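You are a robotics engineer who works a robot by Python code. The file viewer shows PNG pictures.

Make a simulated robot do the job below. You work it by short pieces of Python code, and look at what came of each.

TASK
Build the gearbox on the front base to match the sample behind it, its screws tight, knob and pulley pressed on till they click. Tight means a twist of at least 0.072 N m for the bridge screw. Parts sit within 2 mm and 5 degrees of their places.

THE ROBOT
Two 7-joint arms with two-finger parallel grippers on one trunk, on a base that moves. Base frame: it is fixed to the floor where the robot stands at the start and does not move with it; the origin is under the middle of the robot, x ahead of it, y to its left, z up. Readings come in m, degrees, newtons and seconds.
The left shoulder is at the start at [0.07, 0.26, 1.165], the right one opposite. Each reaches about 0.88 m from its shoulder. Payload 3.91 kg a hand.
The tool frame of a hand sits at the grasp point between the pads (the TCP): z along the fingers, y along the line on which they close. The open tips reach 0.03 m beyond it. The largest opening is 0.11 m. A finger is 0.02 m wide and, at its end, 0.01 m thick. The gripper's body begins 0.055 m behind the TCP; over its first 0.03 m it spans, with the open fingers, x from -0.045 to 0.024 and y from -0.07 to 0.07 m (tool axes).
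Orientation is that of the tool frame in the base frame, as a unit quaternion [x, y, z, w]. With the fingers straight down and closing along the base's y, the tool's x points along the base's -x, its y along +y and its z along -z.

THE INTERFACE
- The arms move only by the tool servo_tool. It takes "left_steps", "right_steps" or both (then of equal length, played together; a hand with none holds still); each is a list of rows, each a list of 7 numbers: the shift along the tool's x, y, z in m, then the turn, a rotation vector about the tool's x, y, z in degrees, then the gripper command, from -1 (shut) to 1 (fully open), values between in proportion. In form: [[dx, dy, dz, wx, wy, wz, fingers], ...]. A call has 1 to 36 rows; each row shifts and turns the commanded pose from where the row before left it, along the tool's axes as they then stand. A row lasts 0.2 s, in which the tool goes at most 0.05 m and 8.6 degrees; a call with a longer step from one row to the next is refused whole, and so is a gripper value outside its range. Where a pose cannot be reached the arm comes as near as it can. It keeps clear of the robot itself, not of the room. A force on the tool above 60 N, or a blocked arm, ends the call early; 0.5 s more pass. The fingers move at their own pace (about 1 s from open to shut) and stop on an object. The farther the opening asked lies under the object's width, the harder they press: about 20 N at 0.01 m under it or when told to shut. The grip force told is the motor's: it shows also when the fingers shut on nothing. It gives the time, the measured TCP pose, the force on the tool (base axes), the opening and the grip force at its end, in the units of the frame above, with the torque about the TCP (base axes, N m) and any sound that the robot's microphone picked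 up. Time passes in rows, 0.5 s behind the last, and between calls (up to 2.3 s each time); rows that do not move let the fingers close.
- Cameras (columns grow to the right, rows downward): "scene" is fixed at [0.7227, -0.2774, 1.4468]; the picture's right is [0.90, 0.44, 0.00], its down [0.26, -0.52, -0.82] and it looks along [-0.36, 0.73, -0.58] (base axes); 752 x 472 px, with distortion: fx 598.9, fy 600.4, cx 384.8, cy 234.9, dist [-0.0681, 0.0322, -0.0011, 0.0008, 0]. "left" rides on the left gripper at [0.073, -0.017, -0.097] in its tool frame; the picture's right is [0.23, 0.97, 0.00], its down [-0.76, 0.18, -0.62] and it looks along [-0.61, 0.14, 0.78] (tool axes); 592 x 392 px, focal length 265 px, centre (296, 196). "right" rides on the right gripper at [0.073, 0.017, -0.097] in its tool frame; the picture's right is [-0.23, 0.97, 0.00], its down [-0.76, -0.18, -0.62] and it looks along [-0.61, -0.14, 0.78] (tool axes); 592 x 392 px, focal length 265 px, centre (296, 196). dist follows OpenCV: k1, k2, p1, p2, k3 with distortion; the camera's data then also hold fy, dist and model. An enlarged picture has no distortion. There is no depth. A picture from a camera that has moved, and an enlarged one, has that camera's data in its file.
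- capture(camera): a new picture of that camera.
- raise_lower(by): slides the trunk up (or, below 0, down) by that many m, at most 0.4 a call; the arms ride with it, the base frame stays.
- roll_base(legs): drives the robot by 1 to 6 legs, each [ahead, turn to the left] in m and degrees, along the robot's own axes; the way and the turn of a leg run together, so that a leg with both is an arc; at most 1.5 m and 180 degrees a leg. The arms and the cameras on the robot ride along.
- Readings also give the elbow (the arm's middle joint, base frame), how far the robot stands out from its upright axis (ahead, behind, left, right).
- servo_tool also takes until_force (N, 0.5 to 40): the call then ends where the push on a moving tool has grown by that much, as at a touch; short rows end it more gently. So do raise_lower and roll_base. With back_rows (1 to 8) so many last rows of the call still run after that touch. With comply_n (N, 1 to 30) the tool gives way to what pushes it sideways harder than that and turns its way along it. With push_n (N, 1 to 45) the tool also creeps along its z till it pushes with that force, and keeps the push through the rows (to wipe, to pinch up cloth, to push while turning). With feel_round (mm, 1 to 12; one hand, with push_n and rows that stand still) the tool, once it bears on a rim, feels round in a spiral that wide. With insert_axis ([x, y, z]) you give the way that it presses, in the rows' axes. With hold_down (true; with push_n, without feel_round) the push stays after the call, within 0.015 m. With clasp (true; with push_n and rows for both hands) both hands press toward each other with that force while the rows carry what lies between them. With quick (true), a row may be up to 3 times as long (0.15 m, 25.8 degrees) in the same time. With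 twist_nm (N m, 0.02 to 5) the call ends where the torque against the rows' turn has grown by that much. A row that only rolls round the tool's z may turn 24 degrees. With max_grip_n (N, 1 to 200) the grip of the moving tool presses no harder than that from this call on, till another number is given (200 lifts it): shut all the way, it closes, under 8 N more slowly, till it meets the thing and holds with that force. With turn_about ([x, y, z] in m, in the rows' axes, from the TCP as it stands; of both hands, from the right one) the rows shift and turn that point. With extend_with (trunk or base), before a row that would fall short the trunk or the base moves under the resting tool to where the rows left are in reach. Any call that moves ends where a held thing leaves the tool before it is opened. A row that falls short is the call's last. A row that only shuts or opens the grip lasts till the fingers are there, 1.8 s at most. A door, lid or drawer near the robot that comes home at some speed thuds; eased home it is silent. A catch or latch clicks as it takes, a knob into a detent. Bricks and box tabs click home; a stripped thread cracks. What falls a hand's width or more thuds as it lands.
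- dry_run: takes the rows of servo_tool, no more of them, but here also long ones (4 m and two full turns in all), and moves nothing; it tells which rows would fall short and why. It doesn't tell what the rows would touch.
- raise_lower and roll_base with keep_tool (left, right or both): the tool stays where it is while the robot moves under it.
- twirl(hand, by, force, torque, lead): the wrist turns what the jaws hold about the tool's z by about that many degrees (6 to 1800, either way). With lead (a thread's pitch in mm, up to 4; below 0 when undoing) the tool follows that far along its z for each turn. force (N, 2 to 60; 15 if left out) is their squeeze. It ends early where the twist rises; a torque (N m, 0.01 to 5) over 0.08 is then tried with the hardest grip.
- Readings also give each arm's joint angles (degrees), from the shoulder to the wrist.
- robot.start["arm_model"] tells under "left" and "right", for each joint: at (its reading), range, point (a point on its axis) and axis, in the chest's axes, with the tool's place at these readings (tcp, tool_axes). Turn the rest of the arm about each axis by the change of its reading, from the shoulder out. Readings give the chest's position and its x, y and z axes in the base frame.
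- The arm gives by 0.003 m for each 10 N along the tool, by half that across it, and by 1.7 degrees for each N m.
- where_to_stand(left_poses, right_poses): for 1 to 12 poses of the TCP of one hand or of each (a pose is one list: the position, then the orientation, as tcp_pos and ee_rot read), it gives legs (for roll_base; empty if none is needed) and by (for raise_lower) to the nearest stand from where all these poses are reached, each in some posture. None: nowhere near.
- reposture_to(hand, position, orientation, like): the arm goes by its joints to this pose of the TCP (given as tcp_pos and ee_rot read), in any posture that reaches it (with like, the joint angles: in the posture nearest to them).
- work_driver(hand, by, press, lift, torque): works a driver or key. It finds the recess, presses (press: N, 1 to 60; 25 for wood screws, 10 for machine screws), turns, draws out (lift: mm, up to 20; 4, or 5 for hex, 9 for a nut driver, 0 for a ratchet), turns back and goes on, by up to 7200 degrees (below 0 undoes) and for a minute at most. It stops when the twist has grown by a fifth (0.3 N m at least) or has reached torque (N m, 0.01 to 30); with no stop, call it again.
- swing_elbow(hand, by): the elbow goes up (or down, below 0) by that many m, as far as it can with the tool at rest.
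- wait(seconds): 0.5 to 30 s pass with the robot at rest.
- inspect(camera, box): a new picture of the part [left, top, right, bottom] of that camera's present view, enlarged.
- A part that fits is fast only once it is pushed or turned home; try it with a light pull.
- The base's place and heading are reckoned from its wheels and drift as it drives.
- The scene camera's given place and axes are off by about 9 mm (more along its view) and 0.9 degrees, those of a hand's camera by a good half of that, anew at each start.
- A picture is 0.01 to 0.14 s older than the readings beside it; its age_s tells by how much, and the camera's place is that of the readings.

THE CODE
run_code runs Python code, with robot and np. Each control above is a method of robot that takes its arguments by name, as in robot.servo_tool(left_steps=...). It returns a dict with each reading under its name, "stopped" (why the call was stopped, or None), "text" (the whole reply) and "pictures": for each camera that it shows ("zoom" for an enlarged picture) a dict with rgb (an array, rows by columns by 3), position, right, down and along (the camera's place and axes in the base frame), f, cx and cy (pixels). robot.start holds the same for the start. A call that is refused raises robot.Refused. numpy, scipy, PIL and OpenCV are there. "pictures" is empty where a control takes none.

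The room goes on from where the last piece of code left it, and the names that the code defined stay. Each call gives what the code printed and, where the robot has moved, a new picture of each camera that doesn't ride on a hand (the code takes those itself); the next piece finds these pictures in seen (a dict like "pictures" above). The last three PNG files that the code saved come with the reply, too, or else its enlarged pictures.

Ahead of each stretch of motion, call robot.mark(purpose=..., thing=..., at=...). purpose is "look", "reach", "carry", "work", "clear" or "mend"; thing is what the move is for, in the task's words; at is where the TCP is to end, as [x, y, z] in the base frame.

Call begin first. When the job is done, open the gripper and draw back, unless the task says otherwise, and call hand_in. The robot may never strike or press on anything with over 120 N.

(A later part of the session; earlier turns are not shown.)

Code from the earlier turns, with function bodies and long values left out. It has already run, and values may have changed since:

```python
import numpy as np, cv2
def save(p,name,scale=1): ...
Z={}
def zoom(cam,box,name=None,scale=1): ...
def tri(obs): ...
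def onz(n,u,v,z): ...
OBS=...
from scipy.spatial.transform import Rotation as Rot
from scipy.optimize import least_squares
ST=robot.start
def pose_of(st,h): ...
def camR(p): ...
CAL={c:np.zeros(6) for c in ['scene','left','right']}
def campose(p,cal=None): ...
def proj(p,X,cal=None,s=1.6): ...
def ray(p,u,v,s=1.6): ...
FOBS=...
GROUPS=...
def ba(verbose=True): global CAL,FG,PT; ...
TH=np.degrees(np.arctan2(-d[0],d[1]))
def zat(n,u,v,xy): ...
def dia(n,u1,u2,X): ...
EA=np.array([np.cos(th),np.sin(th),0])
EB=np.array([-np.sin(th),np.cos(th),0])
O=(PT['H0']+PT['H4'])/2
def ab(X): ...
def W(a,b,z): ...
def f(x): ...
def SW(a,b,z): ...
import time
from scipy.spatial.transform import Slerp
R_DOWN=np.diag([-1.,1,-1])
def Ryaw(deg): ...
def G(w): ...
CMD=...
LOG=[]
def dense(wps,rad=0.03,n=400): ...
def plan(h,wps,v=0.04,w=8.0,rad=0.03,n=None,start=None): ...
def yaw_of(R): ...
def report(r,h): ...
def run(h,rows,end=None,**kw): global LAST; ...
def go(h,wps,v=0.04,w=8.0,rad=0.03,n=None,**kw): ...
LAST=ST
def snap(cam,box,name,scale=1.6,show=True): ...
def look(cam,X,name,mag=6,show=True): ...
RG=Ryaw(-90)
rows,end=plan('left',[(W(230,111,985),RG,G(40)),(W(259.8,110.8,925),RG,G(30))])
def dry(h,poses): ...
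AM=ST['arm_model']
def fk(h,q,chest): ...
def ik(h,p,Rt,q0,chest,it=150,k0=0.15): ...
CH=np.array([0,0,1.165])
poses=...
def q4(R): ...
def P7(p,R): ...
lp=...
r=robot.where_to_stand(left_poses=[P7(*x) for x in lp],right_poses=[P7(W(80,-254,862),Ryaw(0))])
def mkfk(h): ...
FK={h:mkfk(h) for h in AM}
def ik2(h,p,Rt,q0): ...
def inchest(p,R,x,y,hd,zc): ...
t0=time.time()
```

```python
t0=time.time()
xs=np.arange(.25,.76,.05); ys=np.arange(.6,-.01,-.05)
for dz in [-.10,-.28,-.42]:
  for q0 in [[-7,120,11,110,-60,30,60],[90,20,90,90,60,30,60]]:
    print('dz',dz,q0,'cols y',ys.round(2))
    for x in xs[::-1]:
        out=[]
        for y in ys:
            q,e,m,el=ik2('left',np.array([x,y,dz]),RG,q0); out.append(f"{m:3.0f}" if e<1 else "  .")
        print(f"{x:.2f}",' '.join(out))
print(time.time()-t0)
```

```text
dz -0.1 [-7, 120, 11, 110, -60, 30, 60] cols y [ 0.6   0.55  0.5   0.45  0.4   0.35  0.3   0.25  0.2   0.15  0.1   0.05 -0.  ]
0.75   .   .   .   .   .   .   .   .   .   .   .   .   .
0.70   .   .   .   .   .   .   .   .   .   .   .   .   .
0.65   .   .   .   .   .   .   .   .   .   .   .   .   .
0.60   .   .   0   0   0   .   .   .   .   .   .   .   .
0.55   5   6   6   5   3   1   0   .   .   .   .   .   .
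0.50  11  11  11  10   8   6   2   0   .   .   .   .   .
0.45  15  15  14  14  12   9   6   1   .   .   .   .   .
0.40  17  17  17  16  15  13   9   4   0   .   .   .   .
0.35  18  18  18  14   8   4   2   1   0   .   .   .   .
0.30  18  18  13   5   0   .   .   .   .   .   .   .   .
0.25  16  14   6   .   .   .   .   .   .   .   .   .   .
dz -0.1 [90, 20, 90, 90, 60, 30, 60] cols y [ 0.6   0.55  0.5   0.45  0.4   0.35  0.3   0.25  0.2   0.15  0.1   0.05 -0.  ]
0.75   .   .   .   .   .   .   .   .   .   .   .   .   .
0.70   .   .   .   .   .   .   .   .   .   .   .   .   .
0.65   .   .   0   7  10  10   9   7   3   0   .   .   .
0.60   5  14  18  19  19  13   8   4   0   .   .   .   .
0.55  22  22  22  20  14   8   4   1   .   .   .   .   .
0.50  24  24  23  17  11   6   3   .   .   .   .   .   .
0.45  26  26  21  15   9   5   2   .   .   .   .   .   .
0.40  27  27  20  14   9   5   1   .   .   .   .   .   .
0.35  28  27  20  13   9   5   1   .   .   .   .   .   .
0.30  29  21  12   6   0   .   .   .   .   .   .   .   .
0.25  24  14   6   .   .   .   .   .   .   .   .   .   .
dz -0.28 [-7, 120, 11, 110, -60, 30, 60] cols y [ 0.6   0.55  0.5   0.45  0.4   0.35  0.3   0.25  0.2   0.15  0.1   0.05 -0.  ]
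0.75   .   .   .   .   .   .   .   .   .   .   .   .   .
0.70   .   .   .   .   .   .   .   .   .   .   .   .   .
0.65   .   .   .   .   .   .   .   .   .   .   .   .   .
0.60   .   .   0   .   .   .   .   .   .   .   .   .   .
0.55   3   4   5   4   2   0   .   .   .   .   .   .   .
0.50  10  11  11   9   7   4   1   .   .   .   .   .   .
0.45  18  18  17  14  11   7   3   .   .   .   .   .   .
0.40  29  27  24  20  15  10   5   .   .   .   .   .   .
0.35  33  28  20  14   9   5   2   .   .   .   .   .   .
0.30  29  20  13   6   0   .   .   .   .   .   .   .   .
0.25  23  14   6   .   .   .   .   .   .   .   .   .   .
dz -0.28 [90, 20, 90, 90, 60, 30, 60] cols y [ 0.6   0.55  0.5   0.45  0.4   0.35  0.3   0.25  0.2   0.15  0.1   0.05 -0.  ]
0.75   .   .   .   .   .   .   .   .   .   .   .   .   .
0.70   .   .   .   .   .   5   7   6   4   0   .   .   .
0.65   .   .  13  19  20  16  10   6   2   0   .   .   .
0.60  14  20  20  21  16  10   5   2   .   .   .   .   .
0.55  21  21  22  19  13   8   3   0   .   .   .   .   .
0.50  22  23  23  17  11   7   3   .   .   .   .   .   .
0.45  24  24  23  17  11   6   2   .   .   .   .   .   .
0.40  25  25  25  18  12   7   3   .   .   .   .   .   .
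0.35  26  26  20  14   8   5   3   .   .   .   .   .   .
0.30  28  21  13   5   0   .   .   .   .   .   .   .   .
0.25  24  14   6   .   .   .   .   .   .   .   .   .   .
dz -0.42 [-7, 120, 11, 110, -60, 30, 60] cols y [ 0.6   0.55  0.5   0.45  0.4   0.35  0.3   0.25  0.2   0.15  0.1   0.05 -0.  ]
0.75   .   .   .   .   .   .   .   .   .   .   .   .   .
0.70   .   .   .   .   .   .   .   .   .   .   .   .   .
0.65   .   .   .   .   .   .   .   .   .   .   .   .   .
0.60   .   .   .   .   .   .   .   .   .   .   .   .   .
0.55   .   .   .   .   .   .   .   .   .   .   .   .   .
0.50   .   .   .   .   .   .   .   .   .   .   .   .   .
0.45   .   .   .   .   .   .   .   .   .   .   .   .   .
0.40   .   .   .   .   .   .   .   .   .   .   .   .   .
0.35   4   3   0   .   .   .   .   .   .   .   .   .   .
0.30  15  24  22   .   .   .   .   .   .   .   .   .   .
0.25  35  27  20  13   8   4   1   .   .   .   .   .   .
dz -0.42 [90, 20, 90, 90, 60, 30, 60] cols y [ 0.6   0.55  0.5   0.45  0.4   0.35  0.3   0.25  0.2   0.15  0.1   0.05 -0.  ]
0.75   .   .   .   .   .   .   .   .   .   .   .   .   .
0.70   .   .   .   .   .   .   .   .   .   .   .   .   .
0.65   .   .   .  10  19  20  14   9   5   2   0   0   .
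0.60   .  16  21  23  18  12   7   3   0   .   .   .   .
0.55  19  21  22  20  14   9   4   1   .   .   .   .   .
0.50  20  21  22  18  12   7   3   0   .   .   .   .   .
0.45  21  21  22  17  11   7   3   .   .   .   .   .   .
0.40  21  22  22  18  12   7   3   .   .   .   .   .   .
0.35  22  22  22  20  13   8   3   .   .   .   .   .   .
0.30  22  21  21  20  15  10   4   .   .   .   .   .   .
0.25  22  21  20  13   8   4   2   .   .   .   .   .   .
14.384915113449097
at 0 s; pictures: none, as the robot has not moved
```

```python
for q in [[129.4,-5.2,76.5,108.7,83.6,39.6,149],[129.4,-5.2,-76.5,108.7,-83.6,39.6,-149],[0]*7,[90,0,0,0,0,0,0],[0,0,0,90,0,0,0]]:
    for h in FK:
        t,R,pts,axs=FK[h](np.array(q,float)); print(h,q,t,R[:,2],pts[3],pts[5])
rng=np.random.default_rng(0); rg=np.array(AM['left']['range'])
for p in [(.35,0,-.1),(.45,.15,-.28),(.55,.1,-.28),(.4,.35,-.28),(.6,.35,-.28)]:
    S=[]
    for i in range(30):
        q,e,m,el=ik2('left',np.array(p),RG,rng.uniform(rg[:,0],rg[:,1]))
        if e<1 and not any(np.abs(q-s).max()<8 for s,_ in S): S.append((q,m)); print(p,q.round(0),round(m),el.round(2))
```

```text
left [129.4, -5.2, 76.5, 108.7, 83.6, 39.6, 149] [0.3533 0.5304 0.0272] [ 0.0093  0.1162 -0.9932] [0.3586 0.2556 0.2466] [0.3516 0.5082 0.2159]
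right [129.4, -5.2, 76.5, 108.7, 83.6, 39.6, 149] [ 0.3533 -0.5309  0.0269] [ 0.0091 -0.1157 -0.9932] [ 0.3586 -0.2563  0.2465] [ 0.3515 -0.5089  0.2156]
left [129.4, -5.2, -76.5, 108.7, -83.6, 39.6, -149] [ 0.3126 -0.0486 -0.0063] [ 0.0009 -0.0017 -1.    ] [0.3543 0.1957 0.2432] [ 0.3124 -0.0484  0.1837]
right [129.4, -5.2, -76.5, 108.7, -83.6, 39.6, -149] [ 0.3125  0.0482 -0.0064] [ 0.0008  0.0019 -1.    ] [ 0.3543 -0.1961  0.2431] [0.3124 0.0479 0.1836]
left [0, 0, 0, 0, 0, 0, 0] [ 0.0699  0.2604 -0.8779] [ 0.0001  0.0005 -1.    ] [ 0.1009  0.2601 -0.3783] [ 0.0699  0.2602 -0.6879]
right [0, 0, 0, 0, 0, 0, 0] [ 0.0701 -0.2603 -0.878 ] [ 0.0002  0.     -1.    ] [ 0.101  -0.2604 -0.3784] [ 0.07   -0.2603 -0.688 ]
left [90, 0, 0, 0, 0, 0, 0] [0.9479 0.2602 0.0002] [1.     0.0003 0.0001] [0.4483 0.26   0.0311] [0.7579 0.2601 0.0001]
right [90, 0, 0, 0, 0, 0, 0] [ 0.9479 -0.2605  0.0002] [ 1.     -0.0002  0.0002] [ 0.4483 -0.2605  0.0311] [ 0.7579 -0.2605  0.0001]
left [0, 0, 0, 90, 0, 0, 0] [ 0.6005  0.2602 -0.4093] [1.     0.0001 0.0001] [ 0.1009  0.2601 -0.3783] [ 0.4105  0.2601 -0.4093]
right [0, 0, 0, 90, 0, 0, 0] [ 0.6006 -0.2604 -0.4093] [ 1.     -0.0001  0.0002] [ 0.101  -0.2604 -0.3784] [ 0.4106 -0.2604 -0.4094]
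(0.35, 0, -0.1) [ 131.    1. -100.  121.  -59.   30.  144.] 23 [0.36 0.24 0.24]
(0.45, 0.15, -0.28) [ 106.   20. -118.  117.  -63.    4.  114.] 21 [0.43 0.36 0.09]
(0.55, 0.1, -0.28) [ 104.    9. -118.   89.  -64.   14.   99.] 20 [0.44 0.29 0.08]
(0.4, 0.35, -0.28) [-56. 136.  32. 130. -50.  -0.  92.] 10 [0.32 0.51 0.14]
(0.4, 0.35, -0.28) [116. -16. 134. 130.  47.  -0.  96.] 7 [0.41 0.18 0.15]
(0.4, 0.35, -0.28) [ 110.   53. -123.  129.  -69.   -1.   92.] 15 [0.31 0.55 0.07]
(0.6, 0.35, -0.28) [ 103.   34. -122.   78.  -68.   16.   64.] 16 [0.39 0.45 0.06]
(0.6, 0.35, -0.28) [105. -13. 126.  80.  60.  20. 131.] 10 [0.44 0.2  0.08]
at 0 s; pictures: none, as the robot has not moved
```

```python
xs=np.arange(.25,.76,.05); ys=np.arange(.6,-.21,-.05); Q3=[105,25,-118,100,-64,14,90]
for dz in [-.05,-.2,-.3]:
    print('dz',dz,'cols y',ys.round(2))
    for x in xs[::-1]:
        out=[]
        for y in ys:
            q,e,m,el=ik2('left',np.array([x,y,dz]),RG,Q3); out.append(f"{m:3.0f}" if e<1 else "  .")
        print(f"{x:.2f}",' '.join(out))
lp=[(W(260,111,885),RG),(W(0,78,940),RG),(W(0,78,870),RG),(W(256,-190,870),RG),(W(256,-190,930),RG),(W(-32,-108,900),RG),(W(-32,104,900),RG),(W(196,0,865),RG),(W(-32,-108,1050),RG),(W(-32,104,1050),RG)]
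for (x,y,hd) in [(0,0,0),(.08,0,0),(.12,0,0),(.15,0,15),(.12,.03,19),(.1,.1,19),(.08,.15,19),(.06,.2,19)]:
  for zc in [1.165]:
        out=[]
        for p,R in lp:
            q,e,m,el=ik2('left',*inchest(p,R,x,y,hd,zc),Q3); out.append(f"{m:.0f}({q[3]:.0f})" if e<1 else f"X{e:.0f}")
        print((x,y,hd,zc),ab([x,y,0]).round(0),out,q.round(0))
```

```text
dz -0.05 cols y [ 0.6   0.55  0.5   0.45  0.4   0.35  0.3   0.25  0.2   0.15  0.1   0.05 -0.   -0.05 -0.1  -0.15 -0.2 ]
0.75   .   .   .   .   .   .   .   .   .   .   .   .   .   .   .   .   .
0.70   .   .   .   .   .   .   .   .   .   .   .   .   .   .   .   .   .
0.65   .   .   .   .   .   0   2   4   6   5   2   .   .   .   .   .   .
0.60   .   .   .   0   4   8  11  13  15  16  17  15   7   0   .   .   .
0.55   .   .   0   3   7  10  12  14  16  18  19  19  15   6   .   .   .
0.50   .   .   0   4   8  10  13  15  17  19  20  21  20  12   3   .   .
0.45   .   .   0   3   7  10  13  15  18  20  21  22  23  15   7   .   .
0.40   .   .   .   2   5   9  12  16  17  19  22  23  23  17  10   2   .
0.35   .   .   .   .   3   8   6   5   7  10  14  20  24  18  11   3   .
0.30   .   .   .   .   0   .   .   .   .   1   6  12  19  18  11   3   .
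0.25   .   .   .   .   .   .   .   .   .   .   .   5   8  10   9   3   .
dz -0.2 cols y [ 0.6   0.55  0.5   0.45  0.4   0.35  0.3   0.25  0.2   0.15  0.1   0.05 -0.   -0.05 -0.1  -0.15 -0.2 ]
0.75   .   .   .   .   .   .   .   .   .   .   .   .   .   .   .   .   .
0.70   .   .   .   .   .   0   5   7   5   1   .   .   .   .   .   .   .
0.65   .   .   4  11  12  13  14  15  16  16  16  13   4   .   .   .   .
0.60   0   9  10  12  13  14  15  16  17  18  18  18  13   4   .   .   .
0.55   8   9  10  11  13  14  16  17  18  19  20  20  18  10   1   .   .
0.50   6   7   9  11  12  14  16  18  19  20  21  22  20  13   5   .   .
0.45   4   5   7   9  11  14  16  18  20  21  22  23  22  14   7   .   .
0.40   0   1   3   6  10  12  10   9  11  13  18  23  21  14   7   0   .
0.35   .   .   .   3   5   1   .   .   0   3   8  14  20  13   6   0   .
0.30   .   .   .   0   .   .   .   .   .   .   0   6  13  10   4   .   .
0.25   .   .   .   .   .   .   .   .   .   .   .   .   4   6   1   .   .
dz -0.3 cols y [ 0.6   0.55  0.5   0.45  0.4   0.35  0.3   0.25  0.2   0.15  0.1   0.05 -0.   -0.05 -0.1  -0.15 -0.2 ]
0.75   .   .   .   .   .   .   .   .   .   .   .   .   .   .   .   .   .
0.70   .   .   .   .   .   5  11  12   9   3   .   .   .   .   .   .   .
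0.65   .   .  14  14  15  16  16  17  17  17  17  12   3   .   .   .   .
0.60  12  14  15  15  16  17  17  18  19  19  19  18  13   3   .   .   .
0.55  13  14  15  15  16  17  18  18  19  20  20  20  18  10   0   .   .
0.50  13  13  14  15  16  17  18  19  19  20  21  21  20  12   5   .   .
0.45  11  11  12  13  15  16  17  18  19  20  21  21  20  13   6   .   .
0.40   8   9  10  12  13  15  14  13  14  17  21  22  19  13   6   0   .
0.35   2   4   6   9  10   6   3   3   4   7  12  18  17  11   4   .   .
0.30  30  22   1   6   0   .   .   .   .   .   3   9  13   7   1   .   .
0.25  25  16   7   .   .   .   .   .   .   .   .   2   6   2   .   .   .
(0, 0, 0, 1.165) [-536. -214.    0.] ['X8', '8(120)', '12(117)', 'X20', 'X20', '18(124)', '7(125)', '15(61)', '16(124)', '0(125)'] [ 157.   64. -145.  125.  -84.   25.   68.]
(0.08, 0, 0, 1.165) [-460. -241.    0.] ['13(60)', '2(136)', '7(133)', '16(57)', '15(60)', '3(141)', '0(139)', '15(87)', '2(142)', 'X34'] [ 167.   67. -147.  142.  -84.   28.   82.]
(0.12, 0, 0, 1.165) [-423. -254.    0.] ['12(73)', 'X3', '4(140)', '17(74)', '16(76)', 'X19', 'X21', '15(98)', 'X19', 'X55'] [ 168.   67. -147.  144.  -84.   31.   84.]
(0.15, 0, 15, 1.165) [-394. -264.    0.] ['15(63)', '7(137)', '10(134)', '17(58)', '17(61)', '3(141)', '3(141)', '18(89)', '3(141)', '3(141)'] [ 153.   62. -134.  141.  -79.   28.   75.]
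(0.12, 0.03, 19, 1.165) [-413. -226.    0.] ['15(49)', '13(131)', '16(128)', '5(32)', '6(36)', '13(131)', '8(136)', '18(77)', '13(131)', '8(136)'] [ 142.   50. -126.  136.  -72.   26.   80.]
(0.1, 0.1, 19, 1.165) [-408. -153.    0.] ['16(55)', '11(133)', '15(129)', 'X15', 'X13', '20(124)', '6(138)', '19(76)', '20(124)', '6(138)'] [ 137.   40. -118.  138.  -66.   26.   96.]
(0.08, 0.15, 19, 1.165) [-410.  -99.    0.] ['16(53)', '14(130)', '17(127)', 'X44', 'X41', '18(115)', '7(137)', '19(71)', '23(116)', '7(137)'] [ 134.   31. -114.  137.  -63.   26.  104.]
(0.06, 0.2, 19, 1.165) [-413.  -46.    0.] ['16(47)', '18(126)', '21(123)', 'X77', 'X74', '11(106)', '11(133)', '18(63)', '15(106)', '11(133)'] [ 132.   23. -111.  133.  -61.   26.  110.]
at 0 s; pictures: none, as the robot has not moved
```

```python
res=[]
for L in [.09,.105,.12,.135,.15]:
  for hd in [1e-3,6,10,14,18]:
    x=L*np.sin(np.radians(hd))/np.radians(hd); y=L*(1-np.cos(np.radians(hd)))/np.radians(hd)
    for zc in [1.165,1.22]:
        out=[];qq=[]
        for p,R in lp:
            q,e,m,el=ik2('left',*inchest(p,R,x,y,hd,zc),Q3); out.append(m if e<1 else -e); qq.append(q[3])
        q,e,m,el=ik2('right',*inchest(W(80,-254,862),Ryaw(0),x,y,hd,zc),[105,10,-118,100,-64,14,-140]); out.append(m if e<1 else -e)
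        res.append((min(out),L,hd,zc,np.round(out),np.round(qq),ab([x,y,0]).round(0),q.round(0)))
res.sort(key=lambda r:-r[0])
for r in res[:8]: print(*r)
```

```text
2.983026948249858 0.15 18 1.165 [15.  7. 10. 17. 17.  6.  3. 18.  6.  3.  4.] [ 62. 137. 134.  49.  53. 138. 141.  87. 138. 141.] [-389. -241.    0.] [ 108.   -6. -126.   98.  -50.   13. -168.]
2.1676856107120557 0.135 18 1.165 [15. 10. 14. 13. 14.  9.  6. 18.  9.  6.  2.] [ 55. 134. 130.  40.  45. 135. 138.  82. 135. 138.] [-404. -239.    0.] [ 109.   -7. -129.   95.  -48.   15. -170.]
1.0616498070119178 0.15 18 1.22 [17.  9. 15. 16. 17. 10.  7. 19.  5.  1.  2.] [ 58. 135. 129.  42.  50. 134. 137.  82. 139. 143.] [-389. -241.    0.] [ 101.   -8. -129.   94.  -49.    9. -170.]
0.6235328868049521 0.12 18 1.165 [14. 13. 16.  8.  8. 13.  9. 18. 13.  9.  1.] [ 47. 131. 127.  32.  36. 131. 135.  77. 131. 135.] [-418. -236.    0.] [ 110.   -8. -131.   93.  -46.   18. -171.]
0.13545897623077963 0.135 14 1.165 [15.  7. 10. 17. 16.  5.  3. 18.  5.  3.  0.] [ 62. 137. 134.  52.  56. 139. 141.  87. 139. 141.] [-404. -243.    0.] [ 109.  -13. -129.   90.  -46.   19. -172.]
0.018597485905843314 0.135 18 1.22 [16. 13. 17. 11. 13. 13. 10. 19.  8.  4.  0.] [ 50. 131. 126.  32.  40. 131. 134.  78. 136. 140.] [-404. -239.    0.] [ 102.   -8. -131.   91.  -47.   11. -172.]
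1.1084466677857563e-11 0.105 10 1.165 [14. 10. 13. 16. 15.  7.  6. 17.  7.  4.  0.] [ 56. 134. 131.  46.  50. 137. 138.  83. 137. 138.] [-434. -240.    0.] [ 112.  -22. -140.   80.  -34.   29. -172.]
4.860112312599085e-12 0.12 14 1.22 [16. 12. 16. 17. 16. 12. 10. 19.  7.  4.  0.] [ 51. 132. 126.  34.  43. 132. 134.  79. 137. 140.] [-419. -240.    0.] [ 105.  -17. -139.   84.  -38.   19. -172.]
at 0 s; pictures: none, as the robot has not moved
```

```python
q0=np.array(ST['left_joint angles']); 
L,hd=.128,16; bx=L*np.sin(np.radians(hd))/np.radians(hd); by=L*(1-np.cos(np.radians(hd)))/np.radians(hd)
q1,e,m,el=ik2('left',*inchest(W(150,110,1060),RG,bx,by,hd,1.165),Q3); print(q1,e,m)
Rb=Rot.from_euler('z',hd,degrees=True).as_matrix()
for s in np.linspace(0,1,7):
    t,R,pts,_=FK['left'](q0+(q1-q0)*s); print(ab(Rb@t+[bx,by,1.165]).round(0),R[:,2].round(2),ab(Rb@pts[3]+[bx,by,1.165]).round(0))
robot.mark(purpose='reach',thing='axle',at=[float(v) for v in W(260,111,885)])
r=robot.roll_base(legs=[[L,hd]]); LAST=r; print(r['text'])
```

```text
[ 132.242    38.3347 -133.9636   93.7234  -73.2573   30.8324   50.6945] 0.0037157840192472793 10.742720021542226
[   0.  242. 1143.] [ 0.  0. -1.] [-248.  283. 1424.]
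[ -44.  309. 1085.] [ 0.13 -0.25 -0.96] [-324.  355. 1335.]
[-36. 288. 997.] [ 0.17 -0.5  -0.85] [-321.  391. 1226.]
[ 12. 206. 942.] [ 0.08 -0.65 -0.76] [-248.  387. 1153.]
[ 64. 120. 936.] [-0.06 -0.62 -0.78] [-147.  351. 1156.]
[109.  80. 972.] [-0.12 -0.39 -0.91] [ -74.  291. 1235.]
[ 150.  110. 1060.] [ 0. -0. -1.] [ -69.  218. 1358.]
time: 2.0
left_tcp_pos: [0.3554, 0.6062, 1.1425]
left_ee_rot: [-0.137, 0.991, 0.0, 0.0]
left_contact_force: [-0.5, 0.1, -0.1]
left_ft_torque: [0.0, -0.02, -0.01]
left_gripper_width: 0.1101
left_grip_force: 0.0
left_joint angles: [-6.9, 133.2, 11.0, 110.6, -73.3, 40.1, 123.7]
left_elbow: [0.1048, 0.565, 1.4239]
right_tcp_pos: [0.4136, 0.1479, 1.158]
right_ee_rot: [-0.137, 0.991, 0.0, -0.001]
right_contact_force: [-1.0, 0.1, 0.6]
right_ft_torque: [0.0, 0.02, -0.01]
right_gripper_width: 0.1098
right_grip_force: 0.1
right_joint angles: [129.4, -5.3, -76.6, 108.6, -83.6, 39.6, -149.0]
right_elbow: [0.5203, -0.0747, 1.407]
trunk travel left (down, up): [-0.675, 0.265]
robot x, y, heading: [0.1322, 0.0179, 15.6]
stands out: [0.437, 0.284, 0.613, 0.323]
chest position: [0.1254, 0.0174, 1.1647]
chest axes: [[0.9627, 0.2706, 0.0006], [-0.2706, 0.9627, 0.0003], [-0.0005, -0.0004, 1.0]]
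at 2 s; pictures: scene
```

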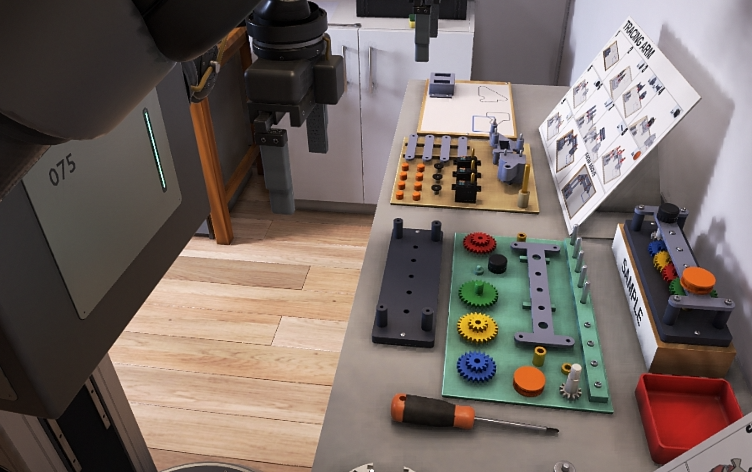

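```python
RH=Rot.from_quat(LAST['left_ee_rot']).as_matrix(); print(yaw_of(RH)+TH)
RH=Rot.from_euler('z',15.72,degrees=True).as_matrix()@R_DOWN
CMD['left']=[np.array(LAST['left_tcp_pos']),RH.copy(),1.0]; CMD['right']=[np.array(LAST['right_tcp_pos']),RH.copy(),1.0]
snap('left',None,'L1',2); snap('right',None,'R1',2)
for h in ['left','right']:
    p=Z[h[0].upper()+'1']; t,R=pose_of(LAST,h); print(R.T@(p['position']-t), R.T@camR(p))
    p=Z[h+'0']; t,R=pose_of(ST,h); print(R.T@(p['position']-t), R.T@camR(p))
```

```text
15.741840999380045
[ 0.072  -0.0182 -0.0959] [[ 0.226  -0.7617 -0.6072]
 [ 0.9741  0.1771  0.1404]
 [ 0.0005 -0.6233  0.782 ]]
[ 0.0728 -0.0185 -0.0963] [[ 0.2273 -0.7627 -0.6055]
 [ 0.9738  0.1774  0.1421]
 [-0.001  -0.6219  0.7831]]
[ 0.0727  0.0178 -0.0975] [[-0.228  -0.7589 -0.6099]
 [ 0.9737 -0.1773 -0.1433]
 [ 0.0006 -0.6266  0.7794]]
[ 0.0737  0.0168 -0.0956] [[-0.2273 -0.7621 -0.6062]
 [ 0.9738 -0.1775 -0.142 ]
 [ 0.0006 -0.6226  0.7825]]
at 2 s; pictures: L1.png, R1.png
```

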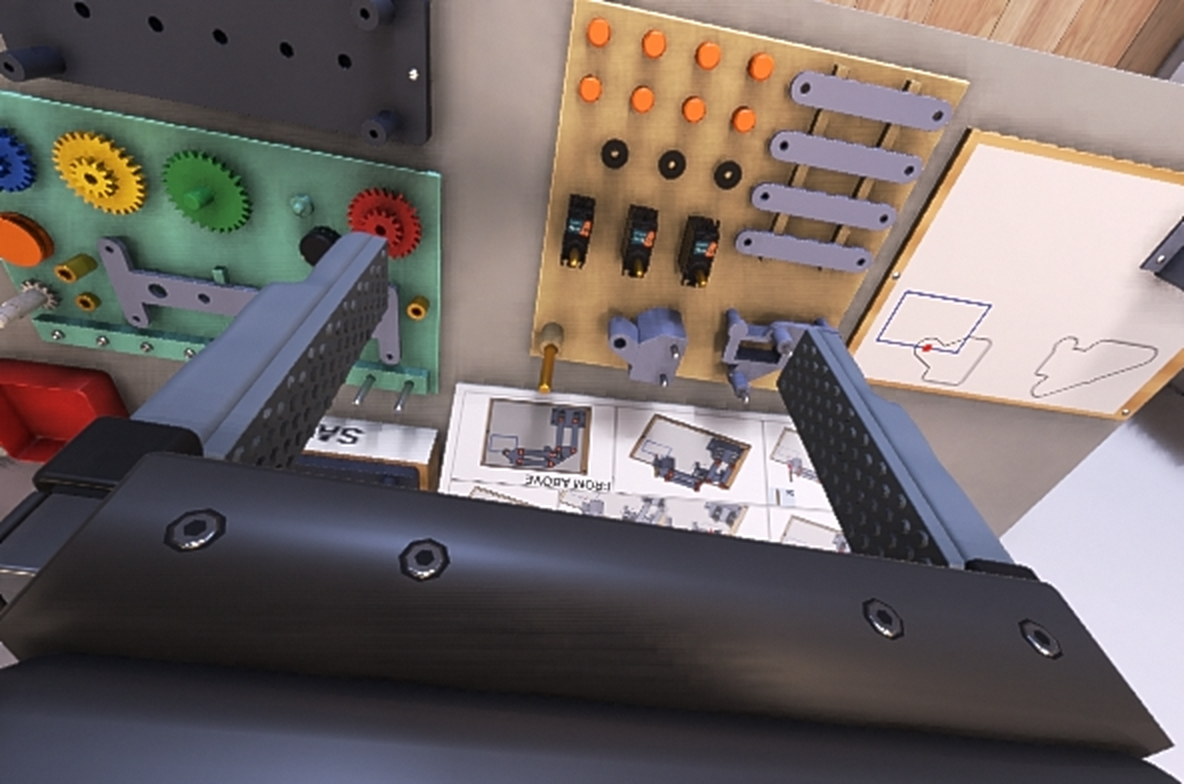

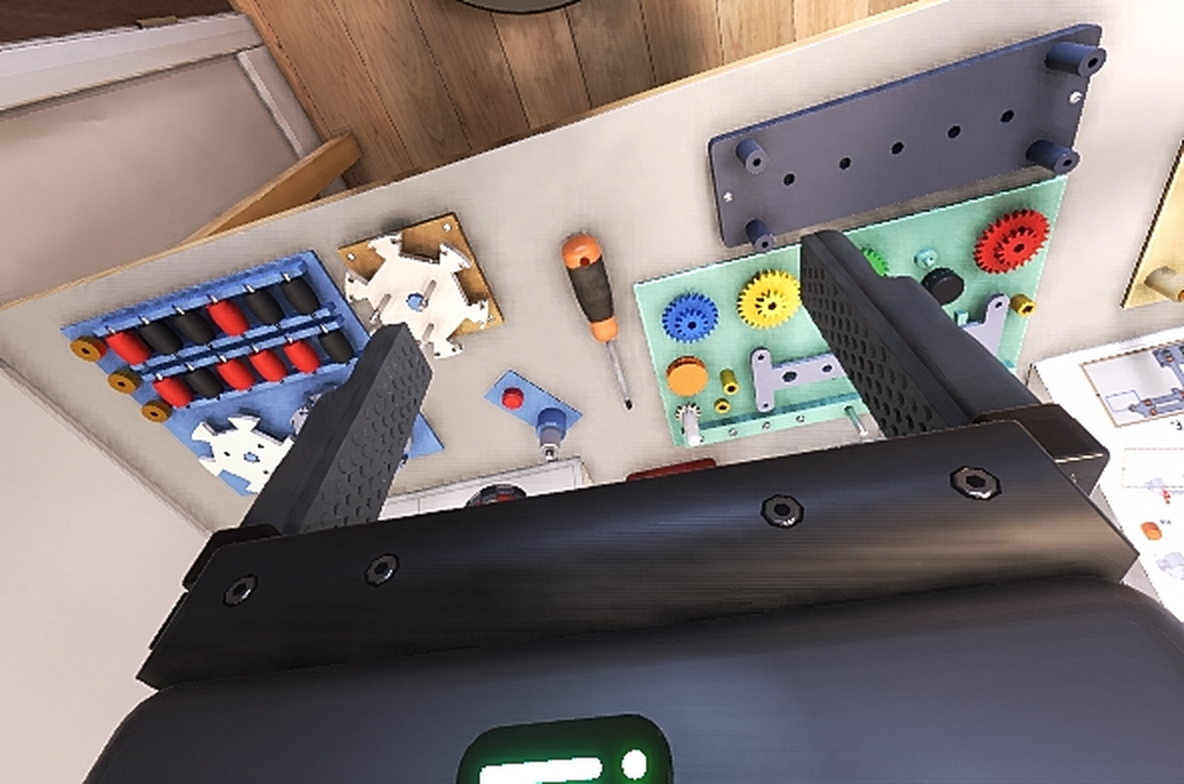

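```python
snap('right',[345,5,560,147],'R1a'); snap('right',[270,110,446,226],'R1b'); snap('left',[0,60,176,186],'L1b')
snap('left',[30,0,228,131],'L1a',show=False)
snap('scene',[350,0,475,79],'S1f',show=False); snap('scene',[235,110,400,214],'S1g',show=False)
```

```text
at 2 s; pictures: R1a.png, R1b.png, L1b.png
```

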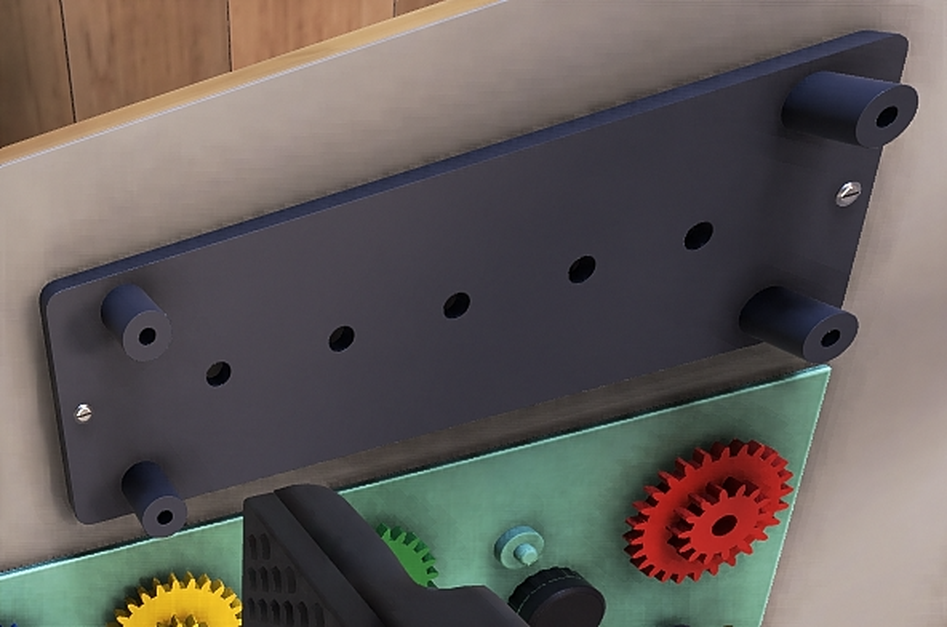

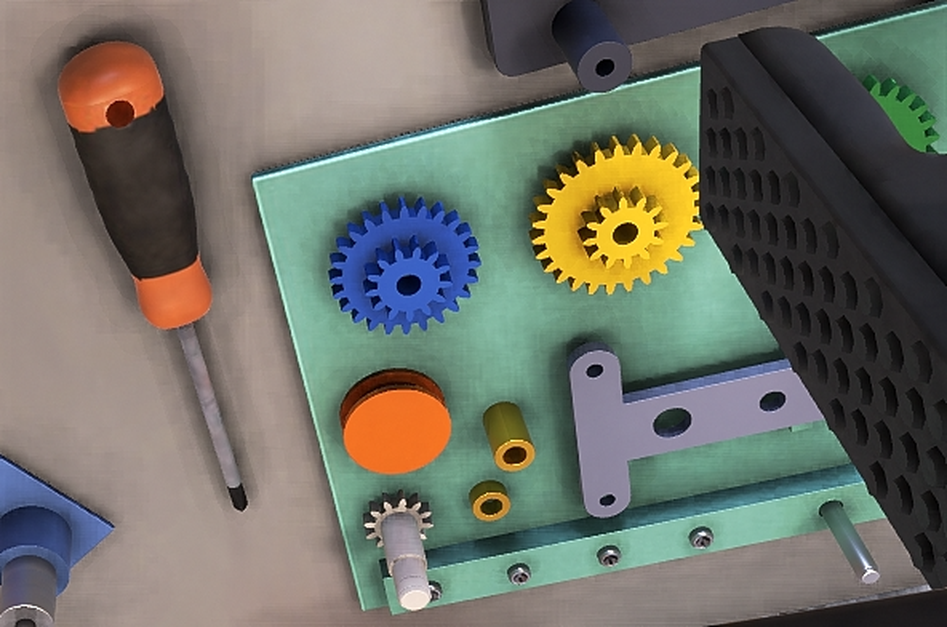

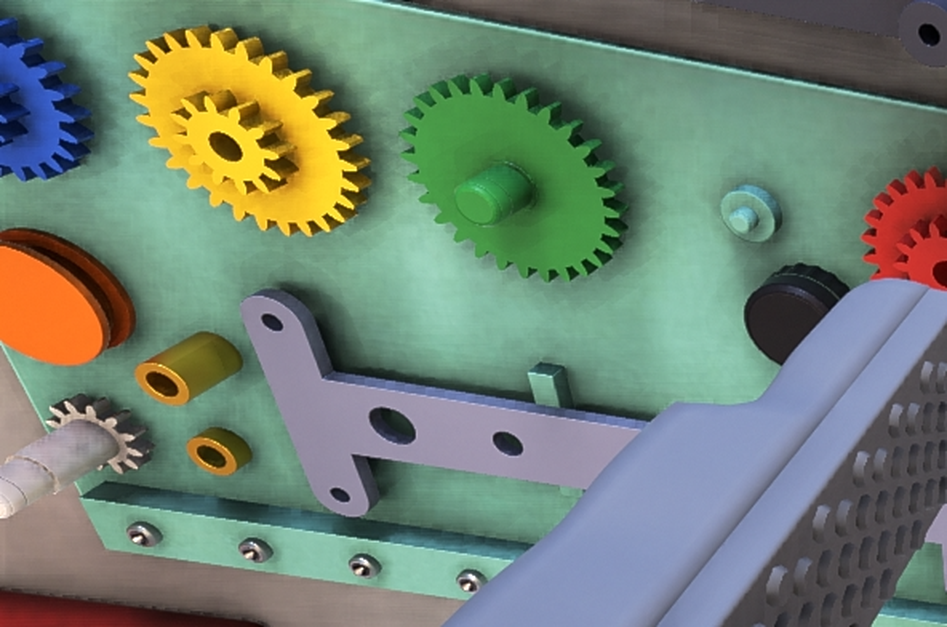

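```python
from scipy.ndimage import map_coordinates, gaussian_filter
def mount(h):
    sg=1 if h=='left' else -1; az=np.radians(13.14)*sg; el=np.radians(38.55)
    right=np.array([np.sin(az),np.cos(az),0]); hx=np.array([-np.cos(az),np.sin(az),0]); along=hx*np.sin(el)+np.array([0,0,np.cos(el)])
    return np.array([right,np.cross(along,right),along]).T,np.array([0.0730,-0.0170*sg,-0.0968])
MT={h:mount(h) for h in ['left','right']}
for n,p in Z.items():
    if 'st' not in p: p['st']=ST
HS={}   # (time,hand) -> dict(R0,t0,d)
def hstate(st,h,pic=None):
    k=(st['time'],h)
    if k not in HS or (pic is not None and not HS[k]['cam']):
        t,R=pose_of(st,h)
        if pic is not None:
            R2=camR(pic)@MT[h][0].T; t2=np.array(pic['position'])-R2@MT[h][1]
            R=Rot.from_matrix([R,R2]).mean().as_matrix(); t=(t+t2)/2
        HS[k]=dict(R0=R,t0=t,d=np.zeros(6),cam=pic is not None)
    return k
for n,p in Z.items():
    if p['cam']!='scene': p['k']=hstate(p['st'],p['cam'],p)
PRE=np.zeros(3); PIV=np.array([.45,.35,0])
def rv(v):
    a=np.linalg.norm(v); K=np.array([[0,-v[2],v[1]],[v[2],0,-v[0]],[-v[1],v[0],0]])
    return np.eye(3)+K if a<1e-7 else np.eye(3)+np.sin(a)/a*K+(1-np.cos(a))/a/a*K@K
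def hpose(k,d=None,pre=None):
    s=HS[k]; d=s['d'] if d is None else d; pre=PRE if pre is None else pre
    R,t=rv(d[3:])@s['R0'],s['t0']+d[:3]
    if k[0]==0: Rz=rv(np.array([0,0,pre[2]])); R,t=Rz@R,Rz@(t-PIV)+PIV+[pre[0],pre[1],0]
    return R,t
def campose(p,cal=None,d=None,pre=None):
    c=(cal or CAL)[p['cam']]
    if p['cam']=='scene':
        if 'R0' not in p: p['R0']=camR(p)
        R,t=p['R0'],np.array(p['position'])
    else:
        if 'k' not in p: p['k']=hstate(p['st'],p['cam'],p)
        Rh,th_=hpose(p['k'],d,pre); M=MT[p['cam']]; R,t=Rh@M[0],th_+Rh@M[1]
    return R@rv(c[3:]),t+R@c[:3]
def ba(verbose=True,show=()):
    global CAL,PT,FG,PRE
    keys=[k for k in OBS if len(OBS[k])>1]; X0=np.array([PT[k] if k in PT else tri(OBS[k])[0] for k in keys]); ki={k:i for i,k in enumerate(keys)}
    pics={}
    for k in keys:
        for n,u,v in OBS[k]: pics.setdefault(n,[]).append((ki[k],u,v))
    for n in pics: campose(Z[n])
    pics={n:(np.array([o[0] for o in L]),np.array([o[1:] for o in L],float)) for n,L in pics.items()}
    sk=sorted({Z[n]['k'] for n in pics if Z[n]['cam']!='scene'}|{hstate(Z[f[0]]['st'],f[1]) for f in FOBS}); si={k:i for i,k in enumerate(sk)}; n0=24+6*len(sk)
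    def res(x,lab=None):
        cal={'scene':x[:6],'left':x[6:12],'right':x[12:18]}; fg=x[18:21]; pre=x[21:24]; D=x[24:n0].reshape(-1,6); P=x[n0:].reshape(-1,3)
        r=[cal['scene']/[.007,.007,.009,.01,.01,.01],cal['left']/[.003,.003,.005,.006,.006,.006],cal['right']/[.003,.003,.005,.006,.006,.006],(fg-[.01,.0005,.03])/.0005,pre/[.005,.005,.01],(D/[.0005,.0005,.0005,.0015,.0015,.0015]).ravel()]
        cp={}
        def pj(n,X):
            p=Z[n]; kk=p.get('k','s')
            if kk not in cp: cp[kk]=campose(p,cal,D[si[kk]] if kk!='s' else None,pre)
            R,t=cp[kk]; q=(X-t)@R; return np.stack([q[...,0]/q[...,2]*p['f']+p['cx'],q[...,1]/q[...,2]*p['f']+p['cy']],-1)*1.6,q[...,2]/p['f']/1.6
        for n,(ii,uv) in pics.items():
            pp,mpp=pj(n,P[ii]); e=(pp-uv); sg=np.sqrt(1.0+(.00008/mpp)**2)[:,None]; r.append((e/sg).ravel())
            if lab is not None: lab+=[(keys[i],n,(ee*m*1000).round(2)) for i,ee,m in zip(ii,e,mpp)]
        for n,h,sx,sy,u,v in FOBS:
            p=Z[n]; k=(p['st']['time'],h); R,t=hpose(k,D[si[k]],pre); X=t+R@np.array([sx*fg[0],sy*(p['st'][h+'_gripper_width']/2+fg[1]),fg[2]])
            pp,mpp=pj(n,X); e=(pp-[u,v])*mpp; r.append(e/.0002)
            if lab is not None: lab.append(('F',n,(e*1000).round(2)))
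        for g in GROUPS:
            zz=P[[ki[k] for k in g if k in ki],2]; r.append((zz-zz.mean())/.0001)
        r.append(np.array([(np.linalg.norm(P[ki[a]]-P[ki[b]])-d)/.0001 for a,b,d in DIST]))
        return np.concatenate(r)
    x0=np.r_[CAL['scene'],CAL['left'],CAL['right'],FG,PRE,np.ravel([HS[k]['d'] for k in sk]),X0.ravel()]
    s=least_squares(res,x0,x_scale=.001,loss='soft_l1',f_scale=2,max_nfev=25); x=s.x
    CAL={'scene':x[:6],'left':x[6:12],'right':x[12:18]}; FG=x[18:21]; PRE=x[21:24]
    for k in sk: HS[k]['d']=x[24+6*si[k]:30+6*si[k]]
    PT.update(dict(zip(keys,x[n0:].reshape(-1,3)))); lab=[]; res(x,lab)
    if verbose:
        print('cost',round(s.cost,1),'FG',FG*1000,'PRE',PRE[:2]*1000,np.degrees(PRE[2]))
        for c in CAL: print(c,(CAL[c][:3]*1000).round(2),np.degrees(CAL[c][3:]).round(2))
        for k in sk[-4:]: print(k,(HS[k]['d'][:3]*1000).round(2),np.degrees(HS[k]['d'][3:]).round(2))
        print([l for l in lab if np.abs(l[2]).max()>.4])
        for k in (keys if show=='all' else show): print(k,ab(PT[k]).round(1))
DIST=[('H0','H4',.156),('b0','b4',.156)]
def add(n,**kw):
    for k,(u,v) in kw.items(): OBS[k]=[o for o in OBS.get(k,[]) if o[0]!=n]+[(n,u,v)]
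add('R1a',H4=(218,374),H3=(341,339),H2=(456,305),H1=(582,270),H0=(699,236),PRf=(146,336),PRb=(164,517),PLf=(886,116),PLb=(831,337),slR=(84,413),slL=(849,194),red=(724,524))
add('R1b',PRb=(604,67),blue=(408,285),yellow=(624,233),pulley=(397,431),spL=(514,455),spS=(491,505),white=(415,599),bRf=(594,371),bRb=(607,499),b4=(672,422),b3=(772,401),sc0=(701,539),sc1=(610,558),sc2=(519,576),a4=(870,576),tip=(241,510))
add('L1b',yellow=(226,146),green=(474,205),bRf=(271,322),bRb=(340,495),b4=(393,426),b3=(508,443),spL=(159,383),spS=(212,455),PLb=(929,34),sc3=(140,536),sc2=(252,552),sc1=(362,567),sc0=(468,582))
add('s6',blue=(358,528),yellow=(366,162),spL=(958,435),bRf=(771,298))
add('s4',pulley=(381,407),spL=(481,150),spS=(739,306),white=(827,305),sc3=(1032,463),bRf=(296,13))
add('l2',sc0=(288,531))
OBS['knob']=[o for o in OBS['knob']]; GROUPS[2].append('bRf'); GROUPS[4]+=['sc0','sc3']
t0=time.time(); ba(show='all'); print(time.time()-t0)
```

```text
cost 39.4 FG [ 9.7513  0.9526 30.0094] PRE [ 1.686  -2.5967] -0.4811793414336938
scene [-2.67 10.3   2.15] [-0.8  -0.19  0.59]
left [-3.08 -0.48  2.04] [-0.05  0.25  0.  ]
right [-2.64  1.67 -6.75] [-0.43  0.08  0.27]
(0.0, 'left') [-0.05  0.11  0.18] [0.04 0.03 0.  ]
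(0.0, 'right') [ 0.06 -0.14 -0.33] [-0.02 -0.01 -0.03]
(2.0, 'left') [0.01 0.14 0.01] [ 0.01 -0.02  0.04]
(2.0, 'right') [-0.02 -0.09  0.16] [-0.   -0.03 -0.01]
[('PRb', 'r1', array([-0.19,  0.67])), ('green', 'r1', array([-0.39,  0.41])), ('tip', 'r1', array([ 1.09, -0.02])), ('sc2', 'R1b', array([ 0.42, -0.05])), ('knob', 'l2', array([0.26, 1.61])), ('green', 'l2', array([-0.45,  1.42])), ('sc0', 'l2', array([-0.56, -0.15]))]
H0 [  1.7  74.7 833.8]
H1 [  1.4  38.6 833.8]
H2 [  1.1  -1.4 833.8]
H3 [  0.9 -39.3 833.8]
H4 [  0.6 -81.3 833.8]
PLf [-30.  100.8 866.9]
PLb [ 33.8 100.4 866.9]
PRf [ -31.6 -111.1  866.9]
PRb [  32.4 -111.6  866.9]
red [107.7  93.6 846.8]
knob [135.7  43.7 843.4]
green [104.6 -34.6 857.3]
spM [178.4 116.  841.6]
bLf [167.2  91.5 839.5]
bLb [231.2  89.7 839.5]
b0 [198.7  60.6 839.5]
b1 [197.6  18.4 839.5]
b2 [196.7 -19.6 839.5]
b3 [195.8 -59.4 839.5]
b4 [195.1 -95.3 839.5]
bRb [ 226.4 -122.   839.5]
a0 [261.9 105.8 876.3]
a1 [261.2  69.9 876.3]
a2 [260.4  33.9 876.3]
a3 [259.6  -2.  876.3]
a4 [258.6 -38.2 876.3]
sc1 [ 256.6 -123.9  841. ]
sc2 [ 255.9 -159.8  841. ]
slR [   0.2 -129.3  835. ]
slL [  1.9 118.6 835. ]
tip [ 201.6 -261.5  825.9]
blue [ 101.7 -178.8  847.3]
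yellow [ 103.3 -106.5  846.9]
pulley [ 169.4 -193.9  838.9]
spL [ 184.7 -154.8  849.8]
spS [ 221.8 -165.   833.3]
white [ 221.5 -202.   875.1]
bRf [ 162.5 -120.6  839.5]
sc0 [257.1 -88.2 841. ]
sc3 [ 255.2 -196.   841. ]
4.029499053955078
at 2 s; pictures: none, as the robot has not moved
```

```python
def rebase():
    global TH,EA,EB,O,RG
    d=PT['H0']-PT['H4']; TH=np.degrees(np.arctan2(-d[0],d[1])); th=np.radians(TH)
    EA=np.array([np.cos(th),np.sin(th),0]); EB=np.array([-np.sin(th),np.cos(th),0]); O=(PT['H0']+PT['H4'])/2; O[2]=0; RG=Ryaw(-90); print('TH',TH)
rebase()
BASE=(0.127,0.0175,15.72,1.165)
p1=W(150,100,1080); q1,e,m,el=ik2('left',*inchest(p1,RG,*BASE),Q3); print(q1.round(0),e,m)
try:
    r=robot.reposture_to(hand='left',position=[float(v) for v in p1],orientation=q4(RG),like=[float(v) for v in q1]); LAST=r; CMD['left']=[p1,RG.copy(),1.0]; report(r,'left')
    snap('left',None,'L2',2)
except robot.Refused as e: print('refused',e)
```

```text
TH 18.968327957315886
[ 134.   36. -135.   93.  -73.   34.   51.] 0.003969640201690319 10.621513898957161
t=7.6 left ab=[ 149.2  102.1 1079.7] cmd=[ 150.  100. 1080.] rot err(a,b,z)=[-0.09 -0.07 -0.16] F(a,b,z)=[-0.2 -0.3  1. ] T=[0.03, 0.02, 0.02] w=110.1 gf=0.0 stop=None q=[133.5, 37.1, -132.5, 93.0, -75.2, 32.7, 50.5]
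at 8 s; pictures: scene, L2.png
```

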